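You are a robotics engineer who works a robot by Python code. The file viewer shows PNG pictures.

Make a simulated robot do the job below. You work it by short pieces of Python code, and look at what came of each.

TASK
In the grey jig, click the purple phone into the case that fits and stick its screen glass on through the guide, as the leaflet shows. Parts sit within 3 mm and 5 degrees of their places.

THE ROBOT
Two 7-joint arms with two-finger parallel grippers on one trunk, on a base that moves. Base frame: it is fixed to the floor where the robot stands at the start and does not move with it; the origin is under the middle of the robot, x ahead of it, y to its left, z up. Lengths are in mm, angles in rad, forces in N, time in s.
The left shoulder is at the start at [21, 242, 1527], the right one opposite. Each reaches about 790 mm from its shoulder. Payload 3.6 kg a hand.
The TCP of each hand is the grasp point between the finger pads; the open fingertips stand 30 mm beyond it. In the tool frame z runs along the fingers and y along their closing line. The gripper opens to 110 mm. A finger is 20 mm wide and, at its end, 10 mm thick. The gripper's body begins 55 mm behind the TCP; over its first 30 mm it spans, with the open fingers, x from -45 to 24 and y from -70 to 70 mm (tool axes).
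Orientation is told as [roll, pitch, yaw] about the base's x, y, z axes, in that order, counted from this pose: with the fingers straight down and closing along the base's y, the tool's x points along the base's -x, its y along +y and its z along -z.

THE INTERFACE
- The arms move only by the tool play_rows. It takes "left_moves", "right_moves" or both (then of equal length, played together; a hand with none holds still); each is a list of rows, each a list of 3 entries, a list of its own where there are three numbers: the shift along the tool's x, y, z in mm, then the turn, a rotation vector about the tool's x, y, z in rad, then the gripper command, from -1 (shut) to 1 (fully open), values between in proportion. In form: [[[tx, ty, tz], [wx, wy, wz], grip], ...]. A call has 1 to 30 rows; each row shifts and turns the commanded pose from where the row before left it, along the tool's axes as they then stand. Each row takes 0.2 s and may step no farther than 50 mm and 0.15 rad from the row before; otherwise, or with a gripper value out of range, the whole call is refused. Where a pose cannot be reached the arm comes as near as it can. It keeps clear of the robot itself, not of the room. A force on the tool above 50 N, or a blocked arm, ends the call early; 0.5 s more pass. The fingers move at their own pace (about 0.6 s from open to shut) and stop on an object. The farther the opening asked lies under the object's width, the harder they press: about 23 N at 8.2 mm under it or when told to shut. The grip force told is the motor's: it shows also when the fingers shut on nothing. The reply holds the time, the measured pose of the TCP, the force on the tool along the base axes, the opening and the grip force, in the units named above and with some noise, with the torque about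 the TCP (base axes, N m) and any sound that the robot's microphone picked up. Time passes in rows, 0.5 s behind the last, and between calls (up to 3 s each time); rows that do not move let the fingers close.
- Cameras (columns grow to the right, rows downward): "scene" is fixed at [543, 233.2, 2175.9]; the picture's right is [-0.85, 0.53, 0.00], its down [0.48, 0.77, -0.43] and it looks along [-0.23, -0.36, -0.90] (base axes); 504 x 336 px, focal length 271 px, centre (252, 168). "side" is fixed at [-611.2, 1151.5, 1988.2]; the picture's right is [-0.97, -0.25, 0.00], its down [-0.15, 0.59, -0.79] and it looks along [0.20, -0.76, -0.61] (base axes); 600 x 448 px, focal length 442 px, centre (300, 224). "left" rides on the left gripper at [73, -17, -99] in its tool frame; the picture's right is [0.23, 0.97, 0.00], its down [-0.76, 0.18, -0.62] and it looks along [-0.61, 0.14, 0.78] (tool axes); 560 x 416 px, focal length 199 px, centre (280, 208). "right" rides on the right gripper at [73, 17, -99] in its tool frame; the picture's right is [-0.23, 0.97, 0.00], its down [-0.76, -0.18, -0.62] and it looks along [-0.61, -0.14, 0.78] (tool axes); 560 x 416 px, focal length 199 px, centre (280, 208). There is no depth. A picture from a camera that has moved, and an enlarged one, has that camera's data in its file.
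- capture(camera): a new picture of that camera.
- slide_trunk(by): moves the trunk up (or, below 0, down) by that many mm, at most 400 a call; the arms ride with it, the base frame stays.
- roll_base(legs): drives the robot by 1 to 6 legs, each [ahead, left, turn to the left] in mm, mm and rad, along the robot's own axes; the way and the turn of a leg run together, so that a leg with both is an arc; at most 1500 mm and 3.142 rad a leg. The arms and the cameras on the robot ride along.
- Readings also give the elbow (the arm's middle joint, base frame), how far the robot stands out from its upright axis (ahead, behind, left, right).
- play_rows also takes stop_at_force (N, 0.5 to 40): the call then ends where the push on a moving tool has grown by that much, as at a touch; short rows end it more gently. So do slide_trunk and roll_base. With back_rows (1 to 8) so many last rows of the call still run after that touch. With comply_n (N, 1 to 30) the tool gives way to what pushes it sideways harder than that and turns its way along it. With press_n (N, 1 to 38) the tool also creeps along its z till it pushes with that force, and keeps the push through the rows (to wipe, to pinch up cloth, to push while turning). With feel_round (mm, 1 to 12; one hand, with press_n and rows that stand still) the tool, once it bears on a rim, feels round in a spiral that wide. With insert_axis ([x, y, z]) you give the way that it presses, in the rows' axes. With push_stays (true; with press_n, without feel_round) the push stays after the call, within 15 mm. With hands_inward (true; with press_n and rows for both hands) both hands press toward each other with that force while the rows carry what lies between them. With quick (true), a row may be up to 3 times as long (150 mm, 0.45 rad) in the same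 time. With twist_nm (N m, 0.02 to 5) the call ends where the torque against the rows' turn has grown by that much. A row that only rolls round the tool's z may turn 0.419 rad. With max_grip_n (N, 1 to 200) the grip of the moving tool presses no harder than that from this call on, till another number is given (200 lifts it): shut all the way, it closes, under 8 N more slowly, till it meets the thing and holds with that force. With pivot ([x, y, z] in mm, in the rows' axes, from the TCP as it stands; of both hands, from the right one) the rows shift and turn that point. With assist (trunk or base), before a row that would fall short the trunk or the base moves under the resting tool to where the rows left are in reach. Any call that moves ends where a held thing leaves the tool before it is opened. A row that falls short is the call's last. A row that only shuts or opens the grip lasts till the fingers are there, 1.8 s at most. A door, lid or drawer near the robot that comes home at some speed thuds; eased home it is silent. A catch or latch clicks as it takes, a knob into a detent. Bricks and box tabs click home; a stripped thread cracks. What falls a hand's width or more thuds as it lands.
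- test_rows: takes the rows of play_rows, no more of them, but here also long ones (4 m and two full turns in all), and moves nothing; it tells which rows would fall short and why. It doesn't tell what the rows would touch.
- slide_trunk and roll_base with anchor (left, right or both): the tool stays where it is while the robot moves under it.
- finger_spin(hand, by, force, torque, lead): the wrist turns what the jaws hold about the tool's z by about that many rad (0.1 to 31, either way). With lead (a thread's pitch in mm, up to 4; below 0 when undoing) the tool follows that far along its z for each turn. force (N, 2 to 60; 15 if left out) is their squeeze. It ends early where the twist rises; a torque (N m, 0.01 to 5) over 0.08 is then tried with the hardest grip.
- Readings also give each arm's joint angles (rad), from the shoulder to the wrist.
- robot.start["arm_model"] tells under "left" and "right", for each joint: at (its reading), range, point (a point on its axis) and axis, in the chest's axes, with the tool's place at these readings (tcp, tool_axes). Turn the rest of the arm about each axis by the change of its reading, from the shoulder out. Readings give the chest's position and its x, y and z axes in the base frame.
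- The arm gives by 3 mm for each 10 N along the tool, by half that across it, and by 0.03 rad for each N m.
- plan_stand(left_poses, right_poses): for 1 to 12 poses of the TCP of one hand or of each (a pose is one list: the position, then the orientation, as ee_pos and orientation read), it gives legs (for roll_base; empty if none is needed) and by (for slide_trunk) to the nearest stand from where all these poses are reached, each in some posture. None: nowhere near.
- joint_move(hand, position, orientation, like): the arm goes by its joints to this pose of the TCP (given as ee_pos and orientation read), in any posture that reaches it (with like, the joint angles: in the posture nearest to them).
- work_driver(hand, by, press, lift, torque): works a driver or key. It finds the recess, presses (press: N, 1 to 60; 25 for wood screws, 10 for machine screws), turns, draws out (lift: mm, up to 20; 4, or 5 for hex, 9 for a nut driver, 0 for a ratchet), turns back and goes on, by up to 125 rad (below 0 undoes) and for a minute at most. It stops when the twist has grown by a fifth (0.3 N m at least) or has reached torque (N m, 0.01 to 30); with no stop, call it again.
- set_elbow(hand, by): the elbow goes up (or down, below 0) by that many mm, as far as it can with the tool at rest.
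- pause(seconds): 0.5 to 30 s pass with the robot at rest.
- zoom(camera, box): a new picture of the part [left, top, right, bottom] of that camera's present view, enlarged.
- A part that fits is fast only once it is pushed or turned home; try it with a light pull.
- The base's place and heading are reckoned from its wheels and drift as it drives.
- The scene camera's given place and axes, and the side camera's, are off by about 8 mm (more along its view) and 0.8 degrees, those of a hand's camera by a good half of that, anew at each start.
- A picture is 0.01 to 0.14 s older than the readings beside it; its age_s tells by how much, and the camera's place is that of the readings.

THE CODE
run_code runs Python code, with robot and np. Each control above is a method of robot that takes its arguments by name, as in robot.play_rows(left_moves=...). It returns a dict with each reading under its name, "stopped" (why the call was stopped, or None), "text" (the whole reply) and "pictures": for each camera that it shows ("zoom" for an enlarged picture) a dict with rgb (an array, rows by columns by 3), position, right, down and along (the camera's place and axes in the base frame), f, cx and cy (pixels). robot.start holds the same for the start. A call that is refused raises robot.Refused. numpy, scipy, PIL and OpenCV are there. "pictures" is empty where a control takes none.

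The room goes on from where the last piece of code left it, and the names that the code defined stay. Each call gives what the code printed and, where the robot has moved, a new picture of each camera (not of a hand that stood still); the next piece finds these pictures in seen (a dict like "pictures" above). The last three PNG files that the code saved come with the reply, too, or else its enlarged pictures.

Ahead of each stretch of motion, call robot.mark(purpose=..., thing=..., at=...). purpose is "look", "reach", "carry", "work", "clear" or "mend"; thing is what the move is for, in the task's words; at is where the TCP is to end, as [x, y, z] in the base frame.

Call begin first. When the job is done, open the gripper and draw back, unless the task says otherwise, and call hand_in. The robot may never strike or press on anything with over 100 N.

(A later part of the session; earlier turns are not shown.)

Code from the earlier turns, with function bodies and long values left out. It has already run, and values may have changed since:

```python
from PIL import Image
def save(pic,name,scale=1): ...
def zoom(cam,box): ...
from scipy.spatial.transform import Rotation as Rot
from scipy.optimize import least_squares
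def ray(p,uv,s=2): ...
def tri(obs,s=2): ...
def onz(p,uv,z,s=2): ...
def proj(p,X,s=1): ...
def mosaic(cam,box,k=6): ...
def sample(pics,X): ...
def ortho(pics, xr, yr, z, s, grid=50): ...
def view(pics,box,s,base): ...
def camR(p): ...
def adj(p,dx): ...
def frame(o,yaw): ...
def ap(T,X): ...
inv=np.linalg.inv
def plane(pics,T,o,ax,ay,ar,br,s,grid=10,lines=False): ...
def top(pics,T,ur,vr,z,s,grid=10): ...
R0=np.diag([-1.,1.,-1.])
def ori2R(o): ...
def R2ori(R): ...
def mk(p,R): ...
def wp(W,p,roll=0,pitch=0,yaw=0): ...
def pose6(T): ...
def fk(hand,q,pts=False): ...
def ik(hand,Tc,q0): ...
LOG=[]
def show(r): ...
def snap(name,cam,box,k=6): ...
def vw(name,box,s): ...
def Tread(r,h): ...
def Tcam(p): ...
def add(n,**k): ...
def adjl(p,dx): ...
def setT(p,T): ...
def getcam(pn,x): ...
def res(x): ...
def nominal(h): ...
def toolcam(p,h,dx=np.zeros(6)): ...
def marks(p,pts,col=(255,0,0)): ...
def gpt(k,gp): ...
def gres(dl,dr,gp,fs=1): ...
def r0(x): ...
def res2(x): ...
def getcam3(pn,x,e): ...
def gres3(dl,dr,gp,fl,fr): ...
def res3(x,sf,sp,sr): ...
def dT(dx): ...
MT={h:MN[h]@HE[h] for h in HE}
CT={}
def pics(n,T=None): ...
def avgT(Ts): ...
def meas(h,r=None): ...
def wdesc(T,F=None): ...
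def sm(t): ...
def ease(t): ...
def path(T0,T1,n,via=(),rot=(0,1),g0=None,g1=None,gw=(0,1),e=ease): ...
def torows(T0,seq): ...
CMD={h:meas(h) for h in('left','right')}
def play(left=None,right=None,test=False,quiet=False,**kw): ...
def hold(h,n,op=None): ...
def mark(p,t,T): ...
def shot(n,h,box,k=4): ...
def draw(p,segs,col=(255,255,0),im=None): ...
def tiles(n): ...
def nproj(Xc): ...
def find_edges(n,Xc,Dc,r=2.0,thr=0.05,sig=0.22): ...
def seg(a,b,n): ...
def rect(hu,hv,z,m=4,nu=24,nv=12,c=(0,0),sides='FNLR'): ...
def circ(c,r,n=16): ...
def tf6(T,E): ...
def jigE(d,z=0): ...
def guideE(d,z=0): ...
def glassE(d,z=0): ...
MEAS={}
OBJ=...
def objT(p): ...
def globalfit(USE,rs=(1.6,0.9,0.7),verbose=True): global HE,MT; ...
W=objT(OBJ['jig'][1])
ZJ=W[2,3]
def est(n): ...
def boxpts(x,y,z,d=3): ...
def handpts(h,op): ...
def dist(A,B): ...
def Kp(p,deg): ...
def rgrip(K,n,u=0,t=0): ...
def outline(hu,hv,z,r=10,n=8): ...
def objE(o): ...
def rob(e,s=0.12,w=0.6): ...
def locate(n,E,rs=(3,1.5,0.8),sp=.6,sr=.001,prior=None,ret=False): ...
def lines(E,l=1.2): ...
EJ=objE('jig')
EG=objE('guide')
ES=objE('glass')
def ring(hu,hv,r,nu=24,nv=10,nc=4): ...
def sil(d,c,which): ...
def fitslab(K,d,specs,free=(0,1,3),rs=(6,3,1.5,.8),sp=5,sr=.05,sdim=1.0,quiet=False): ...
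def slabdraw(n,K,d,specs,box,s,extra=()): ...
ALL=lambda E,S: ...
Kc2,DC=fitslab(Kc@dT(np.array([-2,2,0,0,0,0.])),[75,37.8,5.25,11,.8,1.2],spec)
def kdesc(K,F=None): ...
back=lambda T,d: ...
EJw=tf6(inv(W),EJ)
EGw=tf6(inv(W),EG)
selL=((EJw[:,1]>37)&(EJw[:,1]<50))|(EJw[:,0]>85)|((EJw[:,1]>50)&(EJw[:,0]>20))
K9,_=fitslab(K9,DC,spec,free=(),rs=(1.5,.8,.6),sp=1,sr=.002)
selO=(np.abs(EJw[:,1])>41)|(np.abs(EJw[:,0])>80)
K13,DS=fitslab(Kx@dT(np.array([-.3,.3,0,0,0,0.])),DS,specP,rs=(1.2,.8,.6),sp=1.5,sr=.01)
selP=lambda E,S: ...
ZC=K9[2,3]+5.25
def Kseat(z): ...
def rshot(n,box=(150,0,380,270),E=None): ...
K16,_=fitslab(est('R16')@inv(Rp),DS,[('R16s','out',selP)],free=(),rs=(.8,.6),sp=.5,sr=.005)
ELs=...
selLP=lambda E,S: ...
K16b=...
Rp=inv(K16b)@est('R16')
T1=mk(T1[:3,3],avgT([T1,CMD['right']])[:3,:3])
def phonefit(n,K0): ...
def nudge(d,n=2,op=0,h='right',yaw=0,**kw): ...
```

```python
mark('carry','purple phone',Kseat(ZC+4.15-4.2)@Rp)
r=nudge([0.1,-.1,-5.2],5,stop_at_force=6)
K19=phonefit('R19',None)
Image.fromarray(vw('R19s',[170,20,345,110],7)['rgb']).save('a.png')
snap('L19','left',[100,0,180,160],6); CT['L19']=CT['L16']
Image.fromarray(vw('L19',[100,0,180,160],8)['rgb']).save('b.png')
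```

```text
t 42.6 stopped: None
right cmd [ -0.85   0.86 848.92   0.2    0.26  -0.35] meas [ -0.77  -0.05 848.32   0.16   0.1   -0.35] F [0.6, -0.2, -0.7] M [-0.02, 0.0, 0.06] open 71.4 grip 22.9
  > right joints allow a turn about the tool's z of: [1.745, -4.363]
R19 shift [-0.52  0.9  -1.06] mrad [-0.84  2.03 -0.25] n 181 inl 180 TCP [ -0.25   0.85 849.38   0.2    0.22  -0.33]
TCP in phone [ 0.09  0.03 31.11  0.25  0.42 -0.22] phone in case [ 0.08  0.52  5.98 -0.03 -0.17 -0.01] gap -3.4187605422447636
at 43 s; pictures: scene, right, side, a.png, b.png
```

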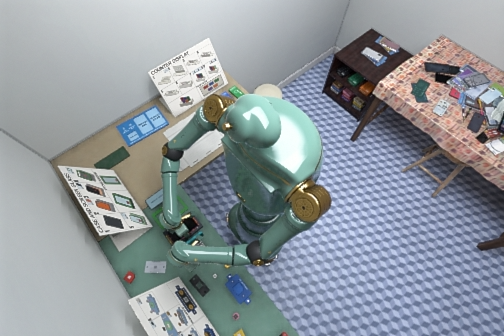

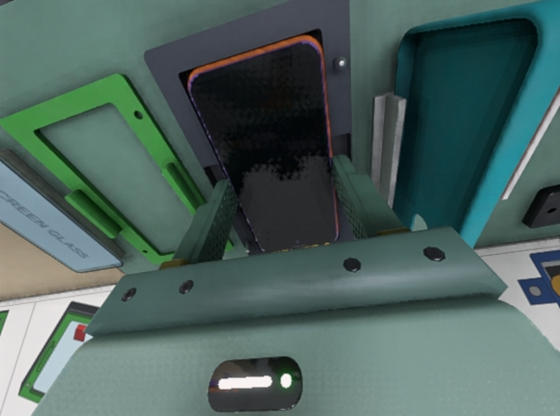

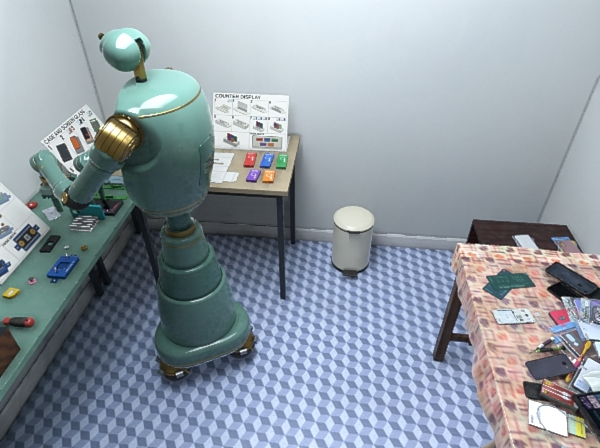

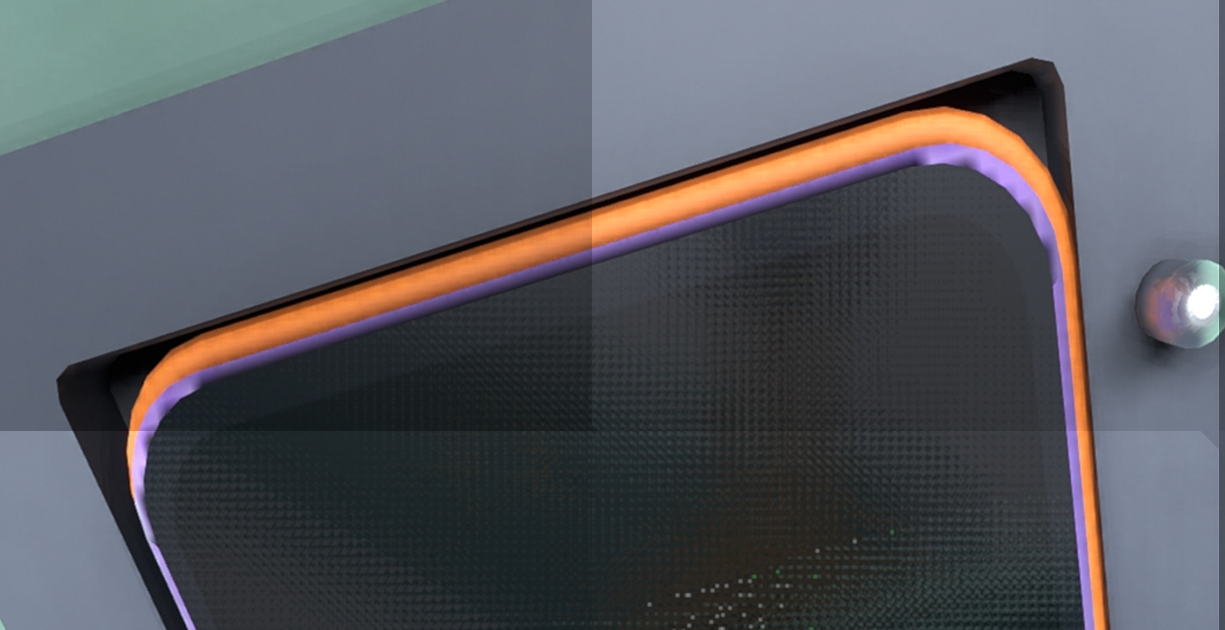

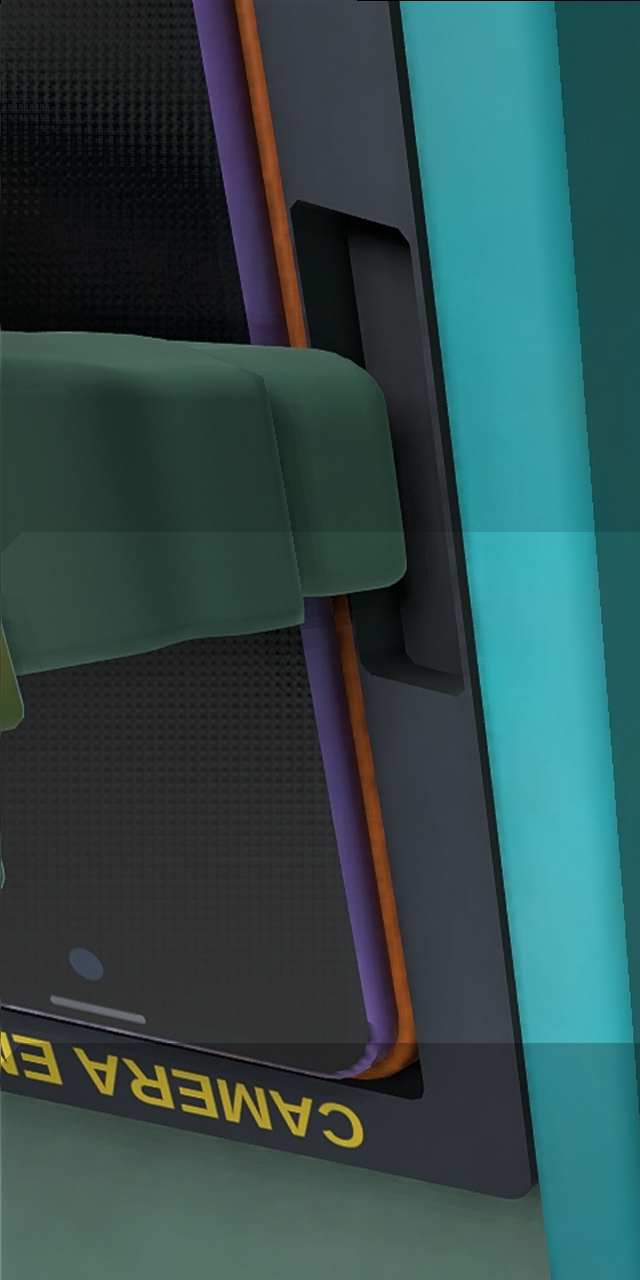

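```python
T0=CMD['right']; T1=mk(T0[:3,3]+[0,0,-.8],T0[:3,:3])
mark('clear','purple phone',T1)
r=play(right=[(T1,0),(T1,80)])
rshot('R20',(165,15,350,255))
selP2=lambda E,S:((E[:,0]<-15)|((E[:,0]>40)&(E[:,1]<0)))
ims=[]
for z in(-4,-2,0):
    pass
best=[]
for z0 in(5,3.5,2,1):
    K_,_=fitslab(K9@mk([.05,.4,z0],np.eye(3)),DS,[('R20s','out',selP2)],free=(),rs=(1,.6),sp=1,sr=.01); print(z0,kdesc(K_,K9))
Image.fromarray(vw('R20s',[165,15,350,255],5)['rgb']).save('a.png')
snap('L20','left',[100,0,180,160],6); CT['L20']=CT['L16']
Image.fromarray(vw('L20',[100,0,180,160],8)['rgb']).save('b.png')
```

```text
t 43.7 stopped: None
right cmd [ -0.85   0.86 848.12   0.2    0.26  -0.35] meas [ -1.67   1.61 847.94   0.08   0.1   -0.25] F [-0.3, 1.1, 3.9] M [-0.12, -0.01, -0.02] open 79.5 grip 0.1
  > right joints allow a turn about the tool's z of: [1.745, -4.363]
R20 shift [-0.96 -0.08 -0.86] mrad [-1.18  0.58  0.43] n 181 inl 178 TCP [ -0.71   1.53 848.8    0.14   0.14  -0.28]
shift [-0.03 -0.44 -0.9 ] [-0.05  0.13 -0.25] dims [72.01 34.97  4.15  9.29  0.    1.  ] sd [0.03 0.06 0.15] [0.46 0.08 0.06] [] [(44, 41)]
5 [ 0.02 -0.04  4.1  -0.05  0.13 -0.25]
shift [-0.01 -0.21 -0.01] [-0.03 -0.31 -0.14] dims [72.01 34.97  4.15  9.29  0.    1.  ] sd [0.03 0.07 0.15] [0.44 0.07 0.07] [] [(46, 40)]
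3.5 [ 0.04  0.19  3.49 -0.03 -0.31 -0.14]
shift [-0.02 -0.25  0.99] [-0.15  0.25 -0.19] dims [72.01 34.97  4.15  9.29  0.    1.  ] sd [0.03 0.07 0.14] [0.42 0.07 0.07] [] [(44, 41)]
2 [ 0.03  0.15  2.99 -0.16  0.25 -0.19]
shift [ 0.01  0.19 -0.34] [-0.   -0.59 -0.15] dims [72.01 34.97  4.15  9.29  0.    1.  ] sd [0.03 0.07 0.15] [0.45 0.08 0.07] [] [(41, 36)]
1 [ 0.06  0.59  0.66 -0.   -0.59 -0.15]
at 44 s; pictures: scene, right, side, a.png, b.png
```

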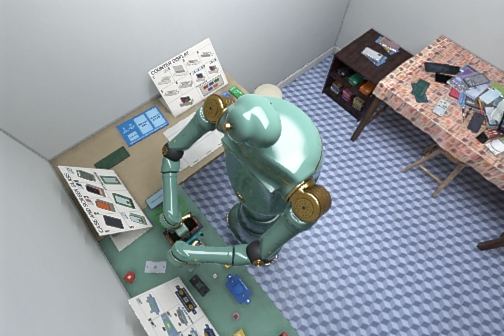

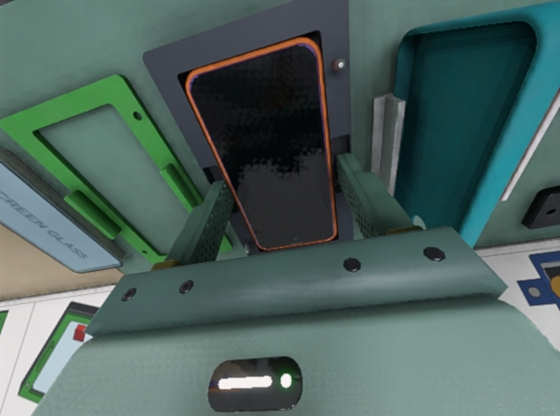

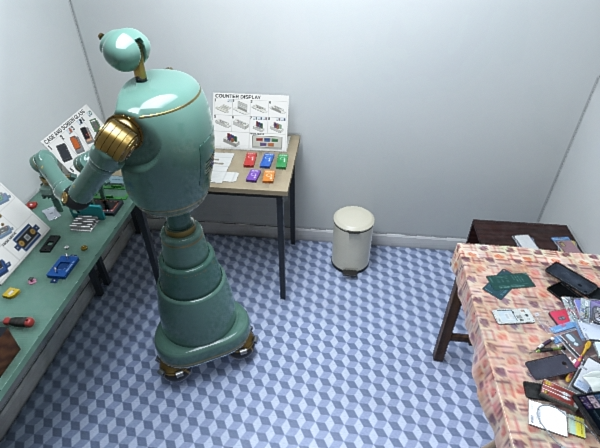

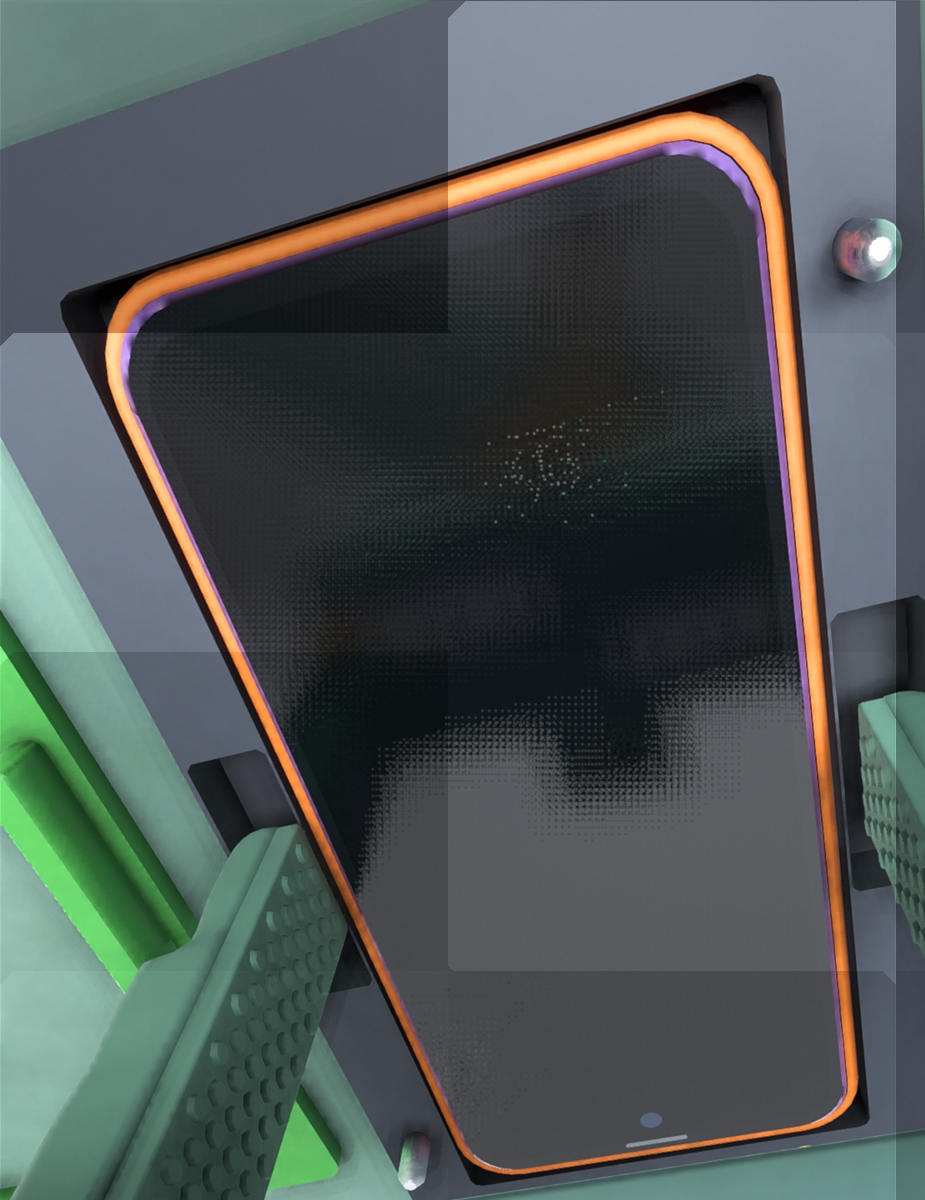

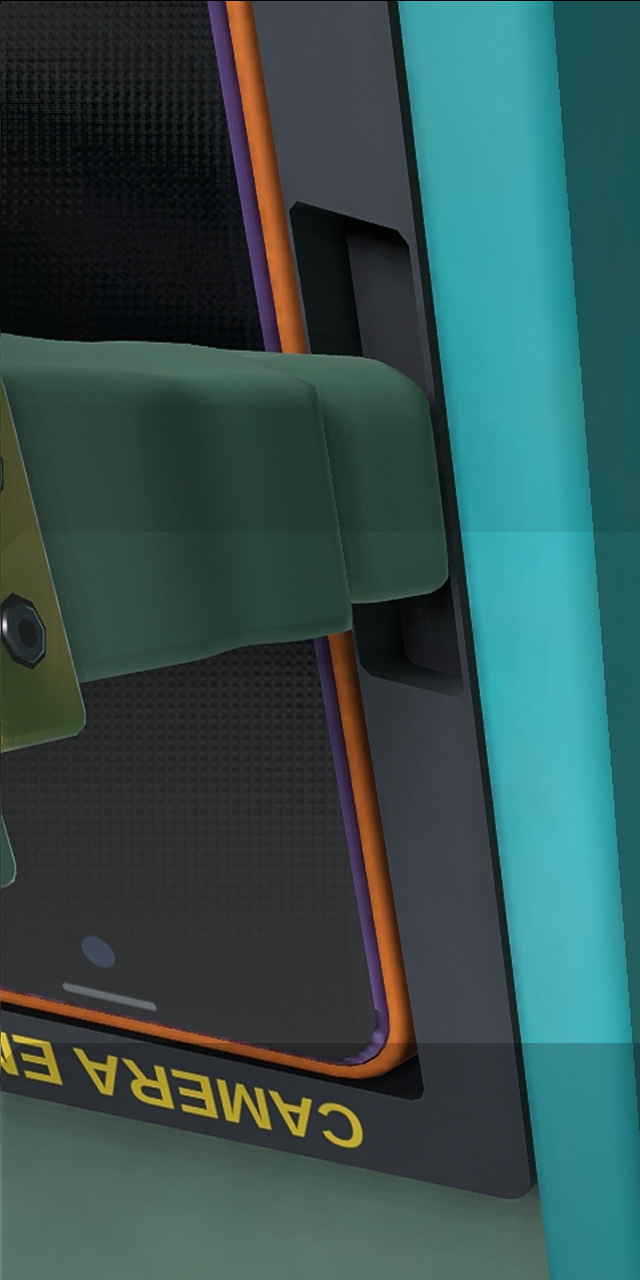

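```python
print(LOG[-1]['text'])
Image.fromarray(np.hstack([top(pics(n),W,(-82,82),(-45,45),ZC,6,10) for n in('R9','R19s','R20s')])).save('a.png')
Image.fromarray(np.hstack([top(pics(n),W,(15,85),(20,45),ZC,14,5) for n in('L10','L16','L19','L20')])).save('b.png')
```

```text
time: 43.7
left_ee_pos: [691.2, -26.8, 953.7]
left_orientation: [-0.007, 0.007, 0.148]
left_contact_force: [-0.1, -0.6, 0.4]
left_wrist_torque: [0.01, 0.04, 0.03]
left_opening: 29.9
left_finger_force: 0.0
left_joint angles: [0.698, 0.014, -0.764, 1.253, 1.216, -2.161, 1.484]
left_elbow: [442.6, 126.2, 1121.1]
right_ee_pos: [676.4, -206.0, 848.0]
right_orientation: [0.002, 0.002, 0.143]
right_contact_force: [-0.3, 1.1, 3.9]
right_wrist_torque: [-0.12, -0.01, -0.02]
right_opening: 79.5
right_finger_force: 0.1
right_joint angles: [0.826, 0.394, -1.393, 1.283, 1.333, -1.475, 1.36]
right_elbow: [530.5, -429.8, 1147.9]
right joints allow a turn about the tool's z of: [1.745, -4.363]
trunk travel left (down, up): [-470.0, 293.0]
robot x, y, heading: [236.8, -134.5, 0.141]
stands out: [518.0, 307.0, 308.0, 407.0]
chest position: [249.0, -133.2, 1357.1]
chest axes: [[0.9893, 0.1405, -0.0387], [-0.1406, 0.9901, -0.0001], [0.0383, 0.0055, 0.9992]]
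at 44 s; pictures: a.png, b.png
```

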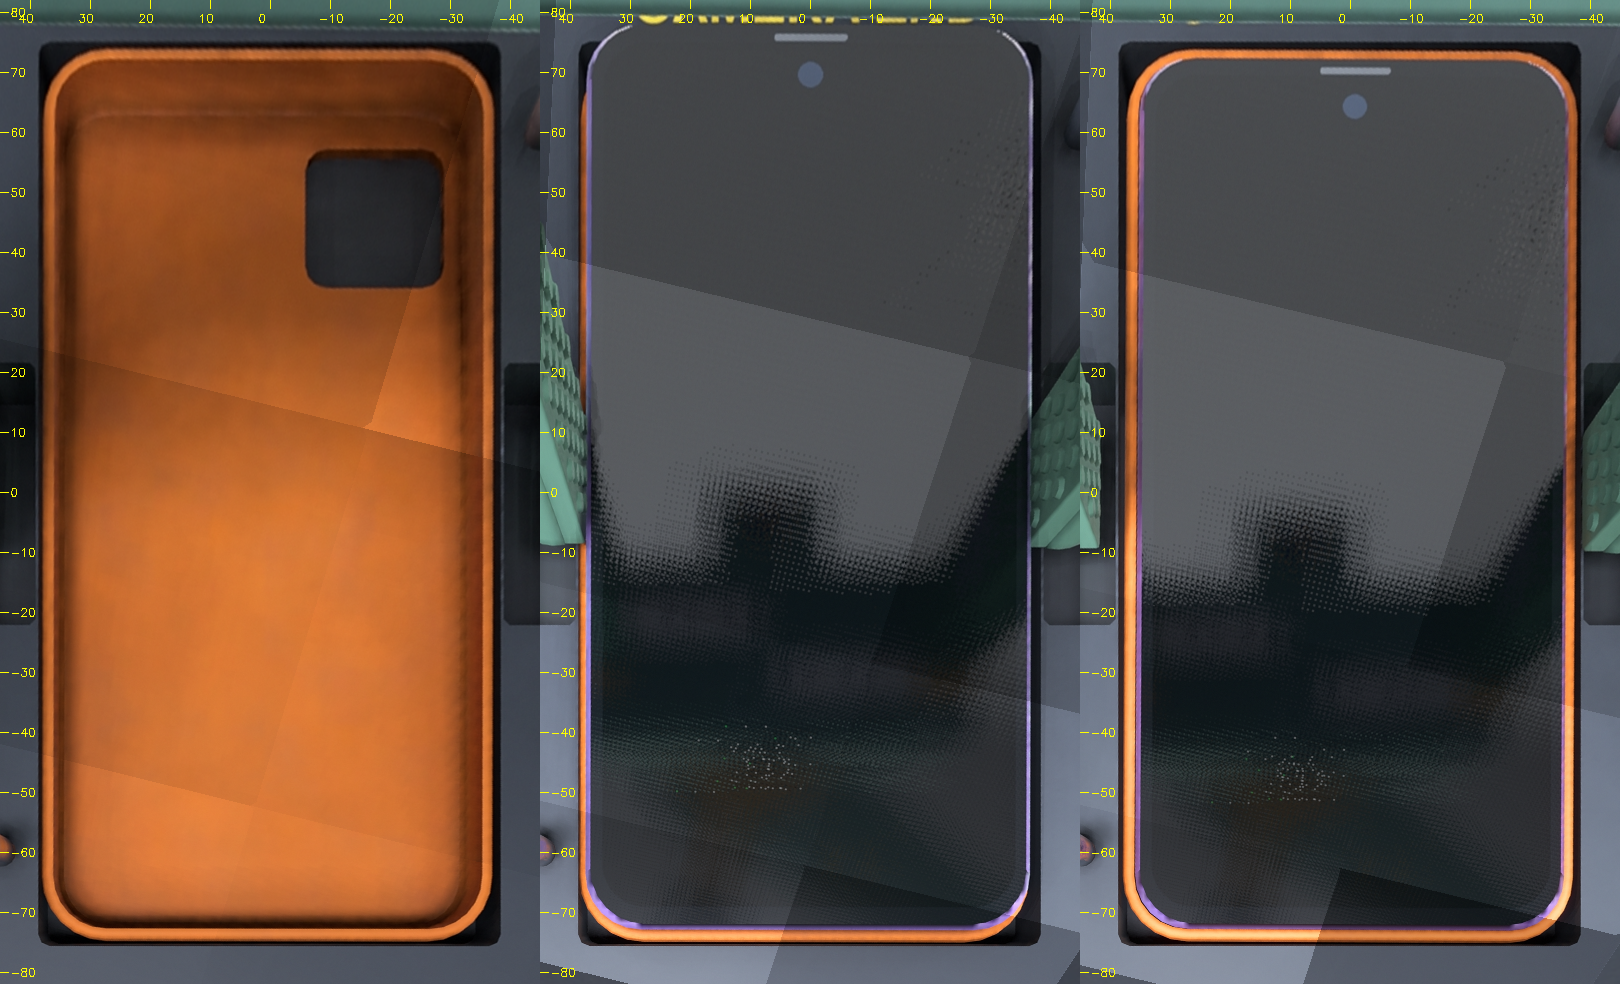

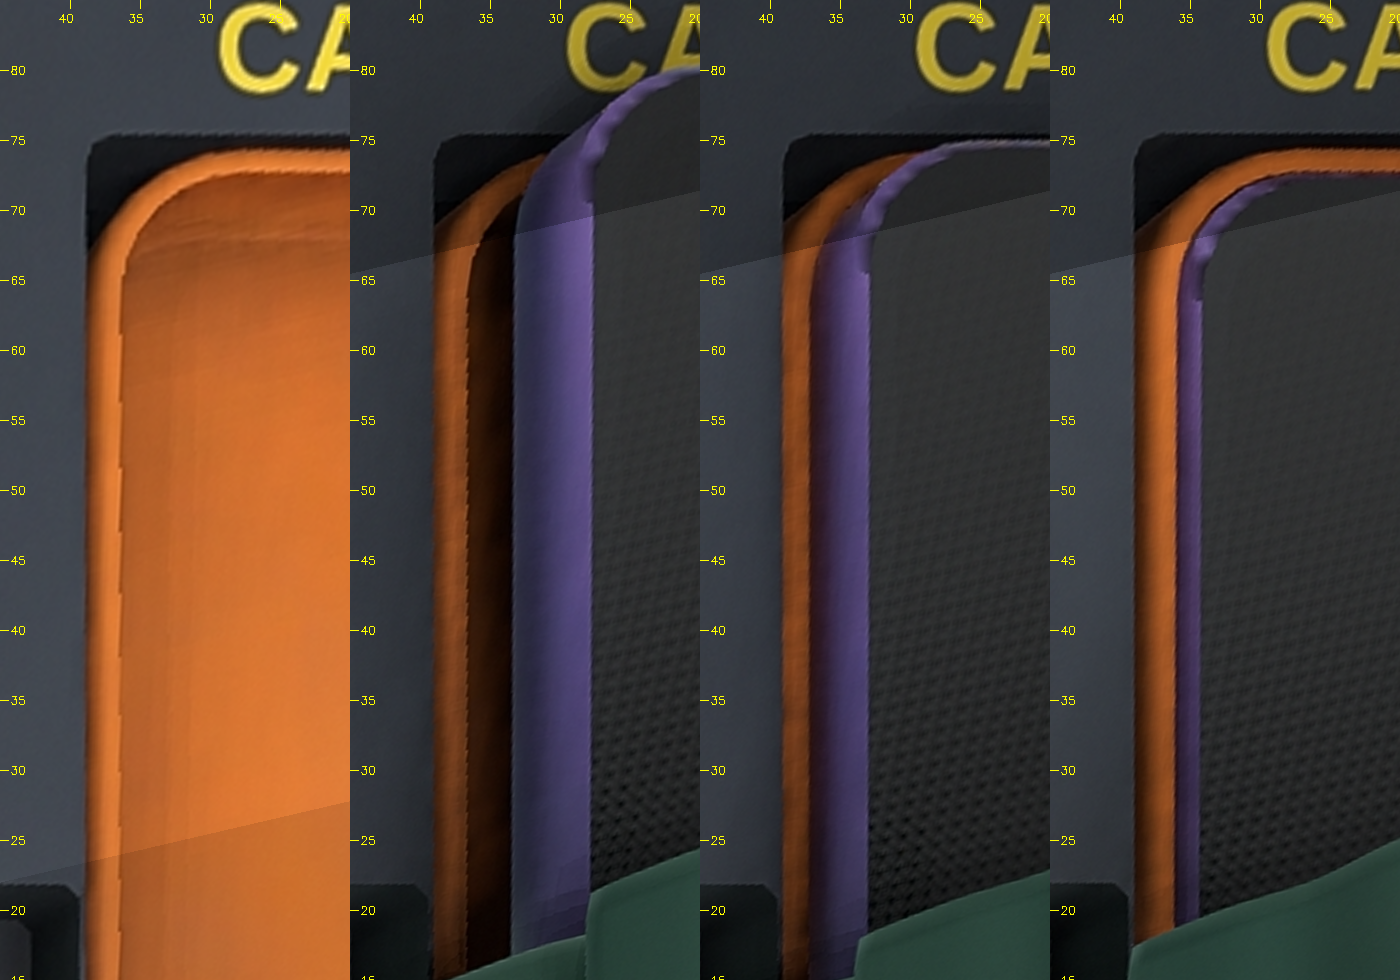

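```python
T0=CMD['right']; Tu=wp(W,[-.3,0,854]); Tu[:3,:3]=T0[:3,:3]
mark('work','purple phone',wp(W,[-.3,0,848.5]))
r=play(right=[(Tu,80),(Tu,30)])
r=play(right=hold('right',8),press_n=25)
print(r['text'])
```

```text
t 44.7 stopped: None
right cmd [ -0.3    0.   854.     0.2    0.26  -0.35] meas [ -1.17  -0.92 853.1    0.09   0.3   -0.27] F [-1.1, -0.1, 0.3] M [0.0, -0.01, 0.01] open 29.5 grip 0.0
  > right joints allow a turn about the tool's z of: [1.745, -4.363]
t 46.5 stopped: None
right cmd [ -0.3    0.   854.     0.2    0.26  -0.35] meas [ -1.32   0.12 847.66   0.08   0.12  -0.3 ] F [-4.8, -4.1, 23.9] M [-0.13, 0.05, -0.01] open 29.9 grip 0.6
  > right joints allow a turn about the tool's z of: [1.745, -4.363]
  > heard: snap
time: 46.5
left_ee_pos: [690.2, -26.9, 954.3]
left_orientation: [-0.006, 0.005, 0.146]
left_contact_force: [0.7, 0.1, 0.1]
left_mean force: [0.16, -0.07, -0.17]
left_wrist_torque: [-0.06, -0.01, 0.0]
left_opening: 29.9
left_finger_force: 0.1
left_joint angles: [0.698, 0.014, -0.764, 1.253, 1.216, -2.159, 1.482]
left_elbow: [442.6, 126.2, 1121.1]
right_ee_pos: [676.7, -208.5, 848.2]
right_orientation: [0.002, 0.002, 0.142]
right_contact_force: [-4.8, -4.1, 23.9]
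right_mean force: [-3.52, -2.92, 19.29]
right_wrist_torque: [-0.13, 0.05, -0.01]
right_opening: 29.9
right_finger_force: 0.6
right_joint angles: [0.826, 0.389, -1.388, 1.267, 1.335, -1.475, 1.347]
right_elbow: [529.1, -428.7, 1147.5]
right joints allow a turn about the tool's z of: [1.745, -4.363]
trunk travel left (down, up): [-470.0, 293.0]
robot x, y, heading: [236.8, -134.6, 0.141]
stands out: [516.0, 307.0, 308.0, 406.0]
chest position: [248.6, -131.9, 1356.4]
chest axes: [[0.9894, 0.1404, -0.0369], [-0.1405, 0.9901, -0.0001], [0.0366, 0.0053, 0.9993]]
heard: snap
at 47 s; pictures: scene, right, side
```

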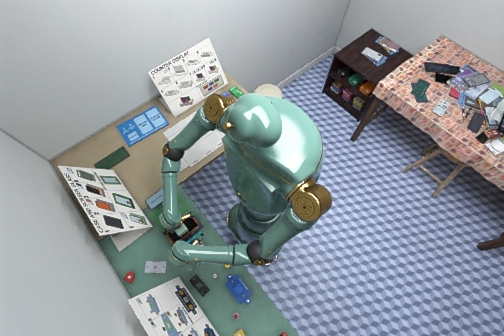

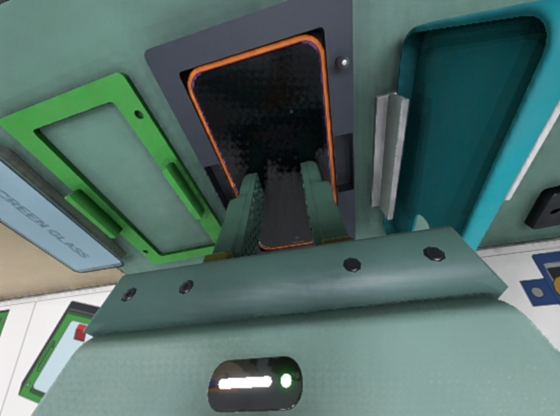

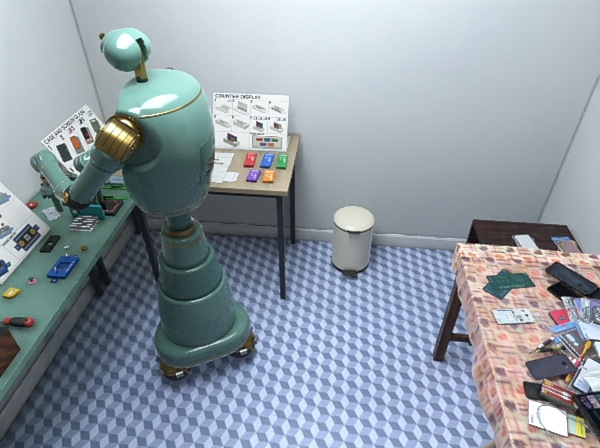

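```python
rshot('R21',(165,15,350,255))
snap('L21','left',[20,0,180,160],6); CT['L21']=CT['L16']
Image.fromarray(np.hstack([top(pics(n),W,(-82,82),(-45,45),ZC,6,10) for n in('R20s','R21s')])).save('a.png')
Image.fromarray(np.vstack([np.hstack([top(pics(n),W,ur,(-5,45),ZC,14,5) for n in('L20','L21')]) for ur in((50,85),(-50,-20))])).save('b.png')
```

```text
R21 shift [-1.22 -0.17 -0.83] mrad [ 0.36  1.   -0.03] n 181 inl 180 TCP [ -0.1   -0.05 848.49   0.06   0.18  -0.3 ]
at 47 s; pictures: a.png, b.png
```

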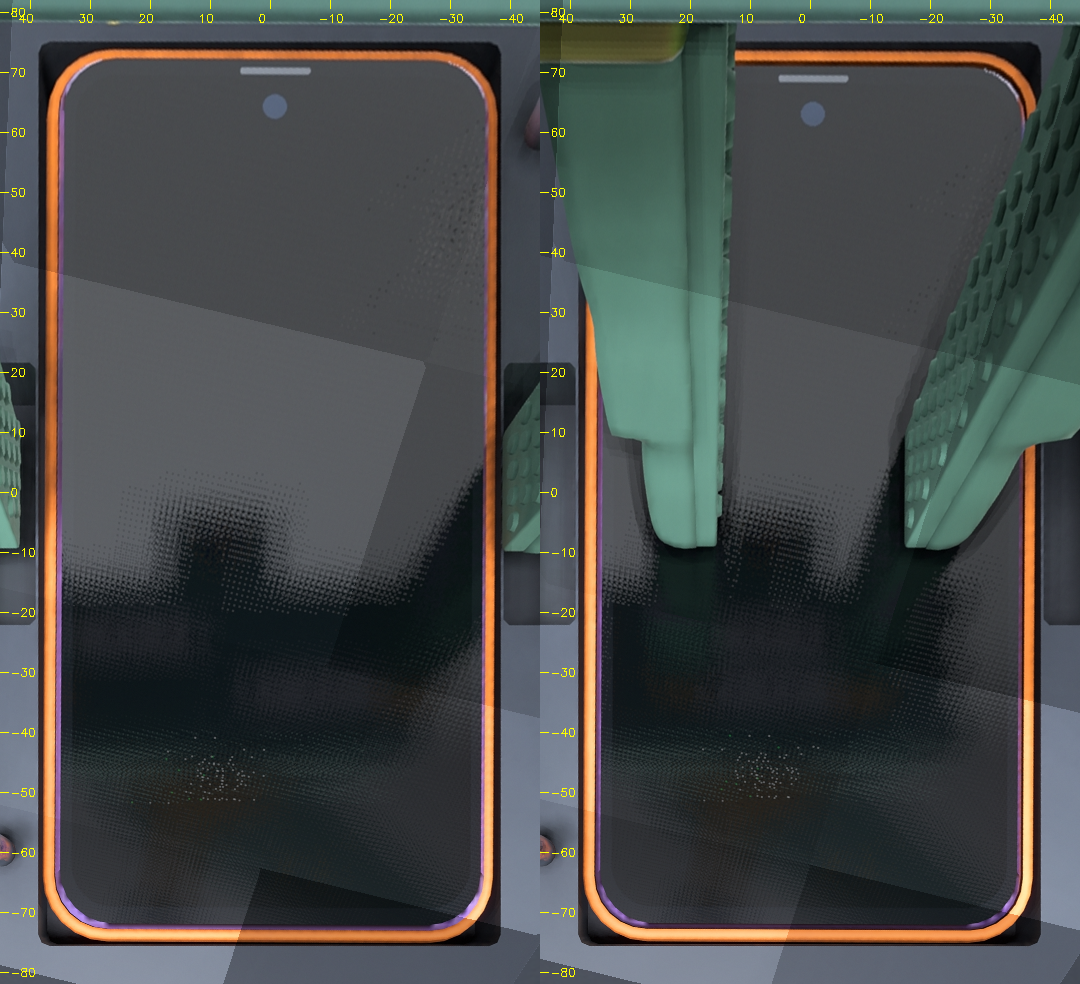

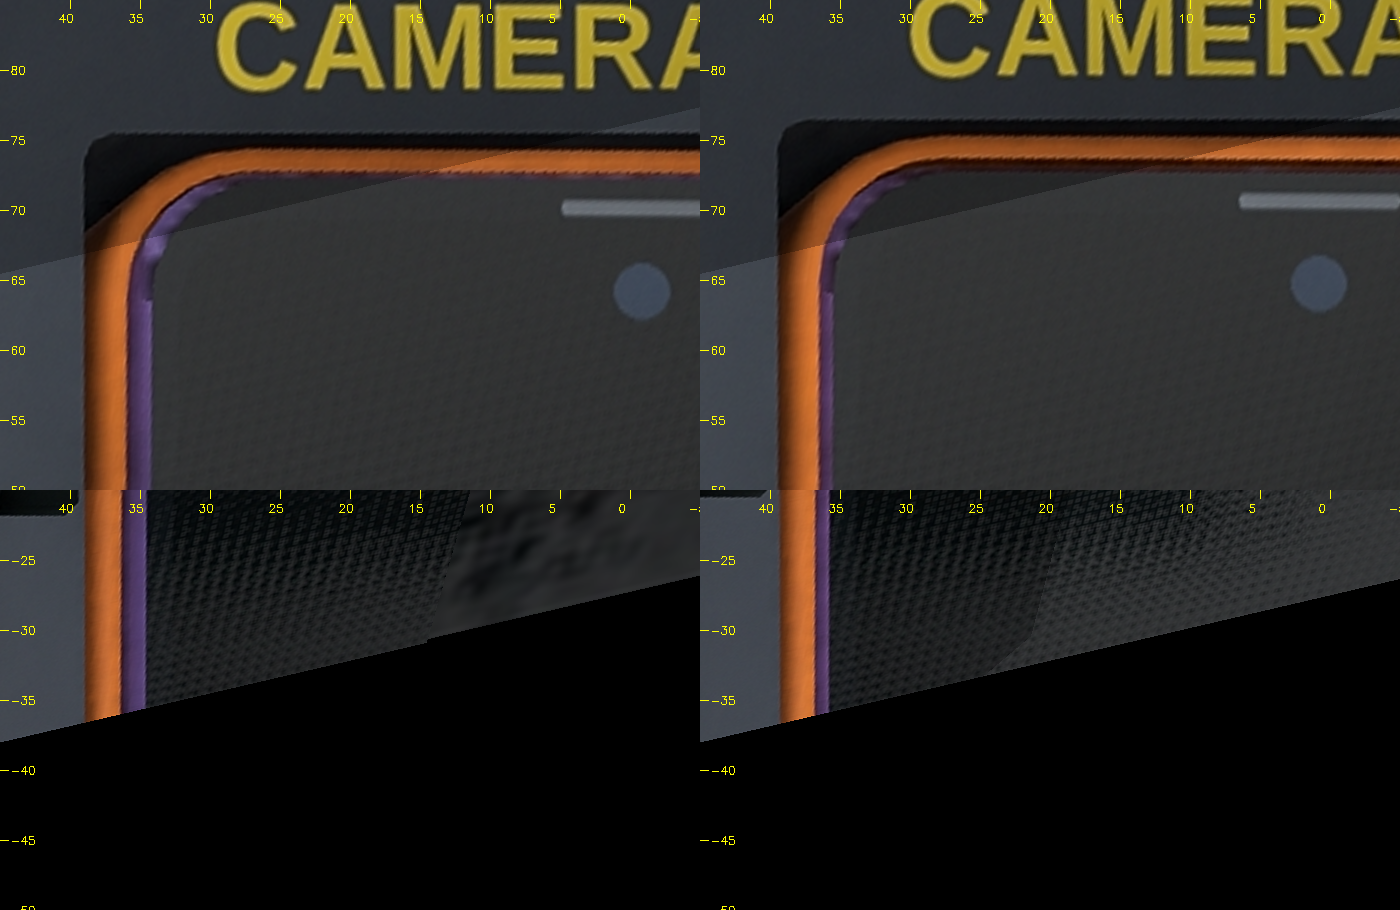

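```python
G0=objT(OBJ['guide'][1]); print(kdesc(G0))
TIP=31.8
CMD['right']=est('R21')
Th=G0@mk([0,0,12+TIP+12],R0)
mark('reach','guide',Th)
sr=path(CMD['right'],Th,8,via=[ap(W,[0,0,885]),ap(W,[0,-124,890])],g0=30,g1=104,gw=(.2,.8))
r=play(right=sr)
shot('R22','right',[0,0,560,280]); MEAS['R22']=est('R22')
selG2=(np.abs(EGw[:,0])>25)
EJ2=EJ[selO&(EJw[:,0]<25)]
locate('R22',np.vstack([EJ2,EG,ES]),rs=(4,2,1,.7),sp=1.5,sr=.002)
p=setT(vw('R22',[60,0,500,270],3),CT['R22'])
ribs=[ap(G0,[[-25,s*v,12],[25,s*v,12]]) for s in(1,-1) for v in(41.9,47.9)]
Image.fromarray(draw(p,lines(np.vstack([EJ2,EG,ES]))+ribs)).save('a.png')
```

```text
[  -0.03 -124.8   803.4     0.      0.      1.99]
t 48.6 stopped: None
right cmd [  -0.03 -124.8   859.2     0.      0.      1.99] meas [  -1.24 -125.09  849.81    0.1    -0.04    1.63] F [0.3, -0.3, 0.4] M [0.02, 0.01, 0.04] open 103.7 grip 0.1
  > right joints allow a turn about the tool's z of: [1.92, -4.014]
R22 shift [-0.07  0.53 -0.13] mrad [-0.96  1.77 -0.14] n 214 inl 206 TCP [  -1.18 -124.56  849.94    0.15    0.06    1.64]
at 49 s; pictures: scene, right, side, a.png
```

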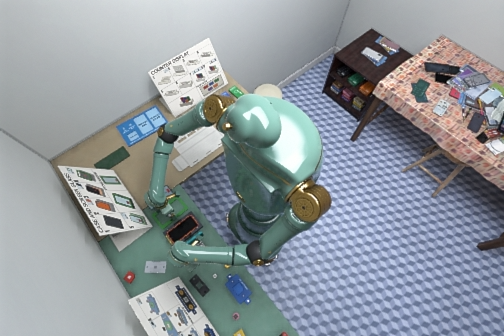

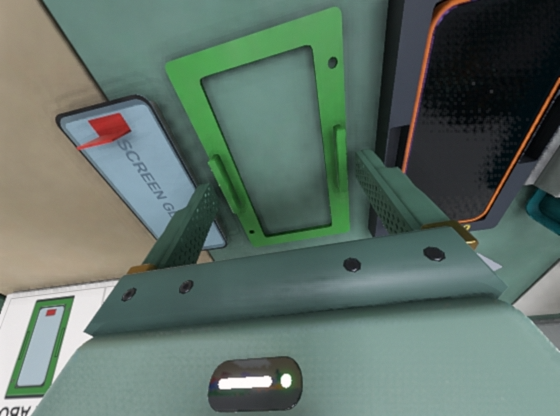

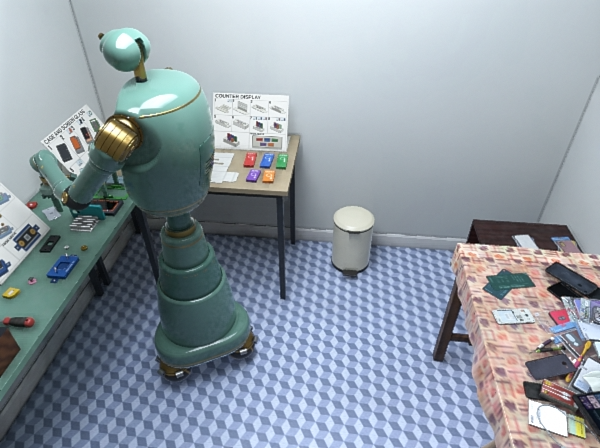

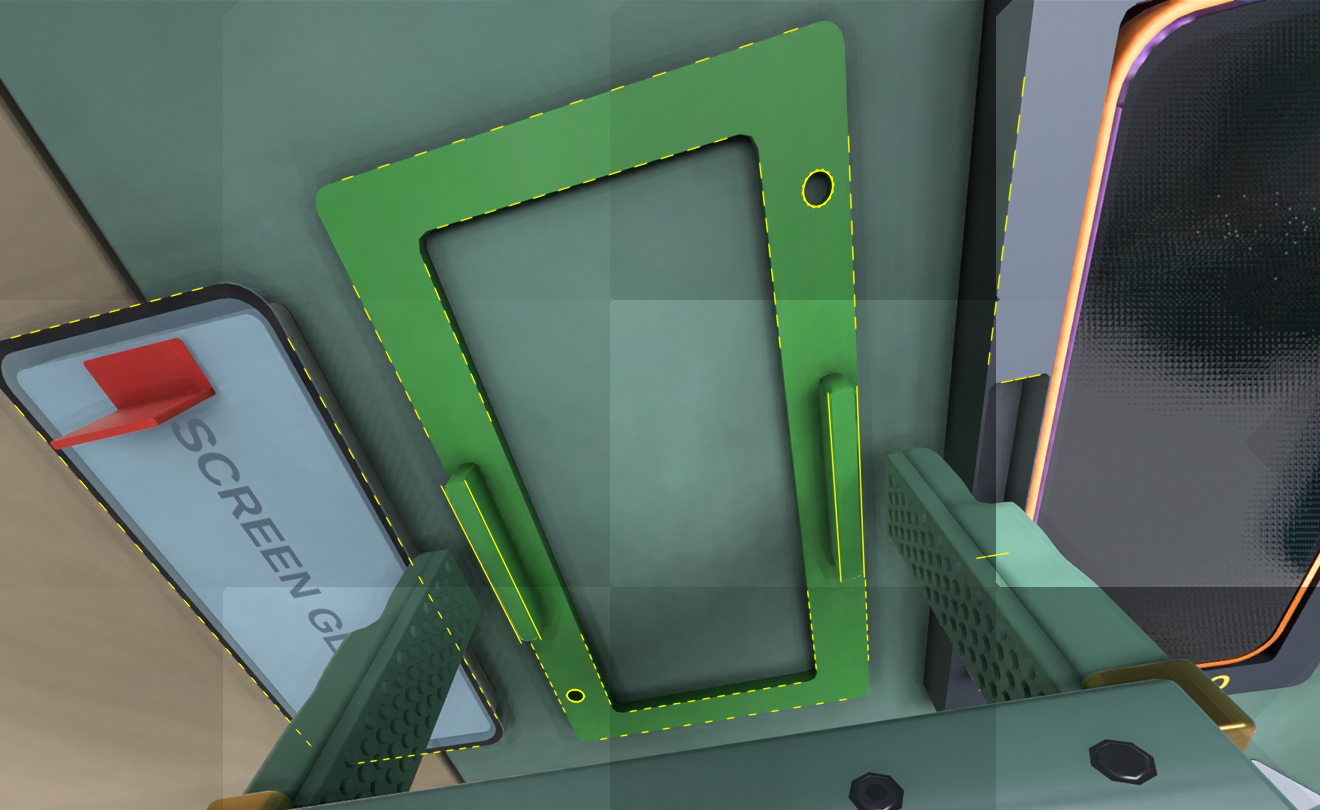

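```python
CMD['right']=est('R22')
TG=G0@mk([0,0,TIP+3],R0)
mark('reach','guide',TG)
r=play(right=path(CMD['right'],TG,3,rot=(0,.8),g0=104)+[(TG,0)])
shot('R23','right',[0,0,560,280]); MEAS['R23']=est('R23')
locate('R23',np.vstack([EJ2,ES]),rs=(4,2,1,.7),sp=1.5,sr=.002)
def fitobj(K,E,views,rs=(1.5,.8,.6),sp=1,sr=.01,quiet=False):
    x=np.zeros(6)
    for r_ in rs:
        M=[]
        for n,sel in views:
            Ec=tf6(inv(CT[n])@K@dT(x),E[sel]); idx,m,nn=find_edges(n,Ec[:,:3],Ec[:,3:],r_,thr=.08); M.append((n,E[sel][idx,:3],m,nn))
        def er(x): return [((nproj(ap(inv(CT[n])@K@dT(x),P))-m)*nn).sum(1)*199.2 for n,P,m,nn in M]
        s=least_squares(lambda x:np.r_[rob(np.concatenate(er(x)),max(.12,r_/6)),x[:3]/sp,x[3:]/sr],x,x_scale='jac'); x=s.x
    sd=np.sqrt(np.diag(inv(s.jac.T@s.jac)))
    if not quiet: print('shift',x[:3],np.degrees(x[3:]),'sd',sd[:3],np.degrees(sd[3:]),[(len(e),int((np.abs(e)<.25).sum())) for e in er(x)])
    return K@dT(x)
GE=guideE(OBJ['guide'][2]); gsel=~((GE[:,0]>25)&(GE[:,0]<80)&(np.abs(GE[:,1])>50))
G23=fitobj(G0,GE,[('R23',gsel)]); print(kdesc(G23),'TCP in guide',wdesc(est('R23'),G23))
p=setT(vw('R23',[60,0,500,270],3),CT['R23']); Image.fromarray(draw(p,lines(tf6(G23,GE[gsel])))).save('a.png')
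```

```text
t 50.6 stopped: None
right cmd [  -0.03 -124.8   838.2     0.      0.      1.99] meas [  -0.62 -126.27  836.98    0.18    0.17    2.17] F [0.7, -0.4, -0.1] M [0.01, 0.02, 0.02] open 95.3 grip 23.1
  > right joints allow a turn about the tool's z of: [1.92, -4.014]
R23 shift [-0.81  0.65  0.08] mrad [0.01 0.09 0.44] n 73 inl 66 TCP [   0.16 -125.59  836.9     0.18    0.18    2.14]
shift [ 0.05 -0.91 -0.08] [-0.02  0.02 -0.  ] sd [0.02 0.03 0.05] [0.11 0.04 0.02] [(125, 108)]
[   0.05 -125.71  803.32   -0.02    0.02    1.98] TCP in guide [ 0.1   0.1  33.58  0.2   0.15  0.16]
at 51 s; pictures: scene, right, side, a.png
```

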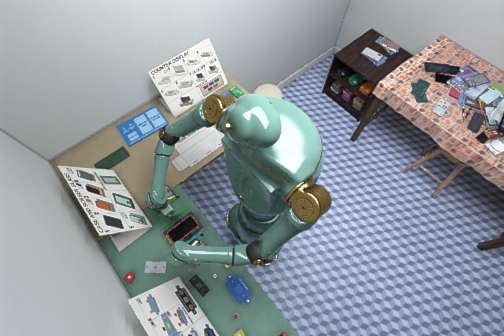

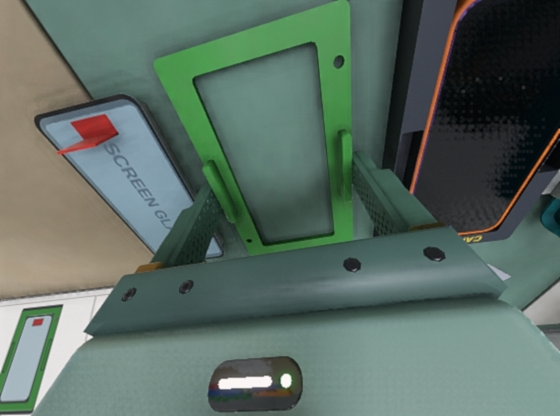

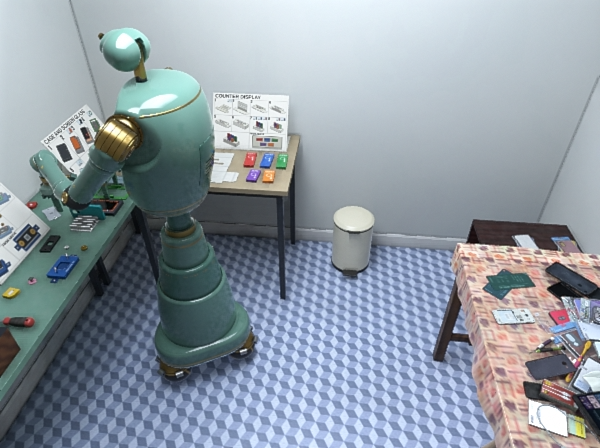

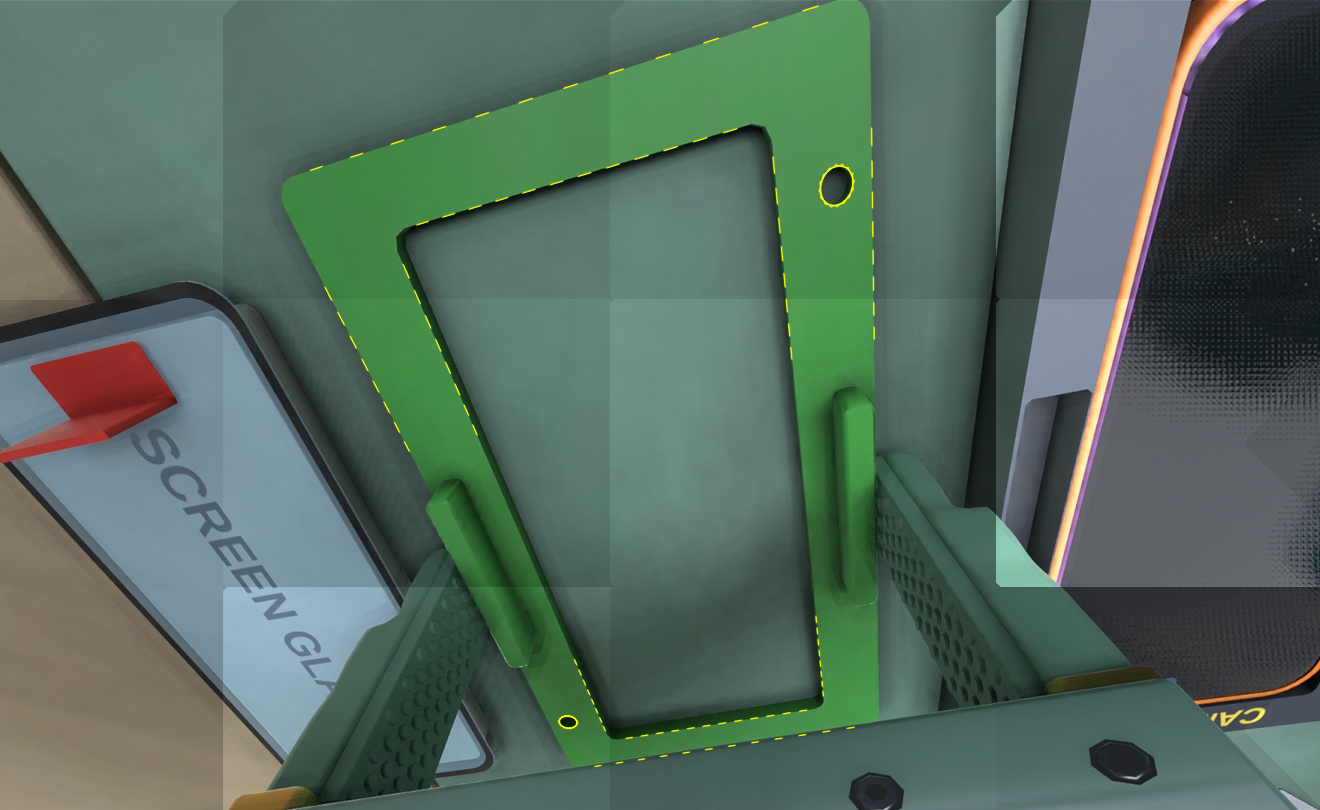

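```python
Rg=inv(G23)@est('R23'); CMD['right']=avgT([est('R23'),CMD['right']])
Th=Kp([0,0,835.5],0)@Rg
p0=CMD['right'][:3,3]
sr=path(CMD['right'],Th,11,via=[p0+[0,0,50],ap(W,[0,-100,905]),ap(W,[0,0,900]),Th[:3,3]+[0,0,14]],rot=(.1,.7),g0=0,e=lambda t:.15*t+.85*sm(t))
for B,_ in sr: print(kdesc(B@inv(Rg))[:3],end=' ')
mark('carry','guide',Th)
r=play(right=sr)
shot('R24','right',[0,0,480,280]); MEAS['R24']=est('R24'); snap('R24s','right',[140,0,380,255],6); CT['R24s']=CT['R24']
shot('L24','left',[0,0,200,200],6)
G24=est('R24')@inv(Rg)
pins=[ap(W,np.r_[circ([s*60,-s*44.8,z],r_)[:,:3],circ([s*60,-s*44.8,z],r_)[:1,:3]]) for s in(1,-1) for z,r_ in((827.4,1.1),)]
p=setT(vw('R24',[0,0,480,280],3),CT['R24']); Image.fromarray(draw(p,lines(np.vstack([EJ,ES,tf6(G24,GE[gsel])]))+pins)).save('a.png')
p=setT(vw('L24',[20,0,190,170],7),CT['L24']); Image.fromarray(draw(p,lines(np.vstack([EJ,tf6(G24,GE)]))+pins)).save('b.png')
Image.fromarray(np.vstack([np.hstack([top(pics(n),W,(-66,-54),(39,51),z,30,2) for n in('R9','R17s','R20s','R10')]) for z in(ZJ,827.4)])).save('c.png')
```

```text
[   0.01 -125.06  811.97] [   0.01 -122.37  826.07] [  -0.01 -113.43  841.24] [ -0.03 -95.28 853.23] [ -0.05 -69.12 859.59] [ -0.05 -41.05 859.98] [ -0.04 -18.58 855.77] [ -0.02  -5.68 849.26] [ -0.01  -0.91 842.74] [ -0.    -0.04 837.87] [  0.    0.  835.5] t 53.1 stopped: None
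right cmd [  0.1    0.1  869.08   0.2    0.15   0.16] meas [ -0.34   0.08 866.86   0.1    0.1    0.37] F [0.0, 0.7, -1.3] M [0.0, 0.0, -0.01] open 95.3 grip 22.7
  > right joints allow a turn about the tool's z of: [1.571, -4.363]
at 53 s; pictures: scene, right, side, a.png, b.png, c.png
```

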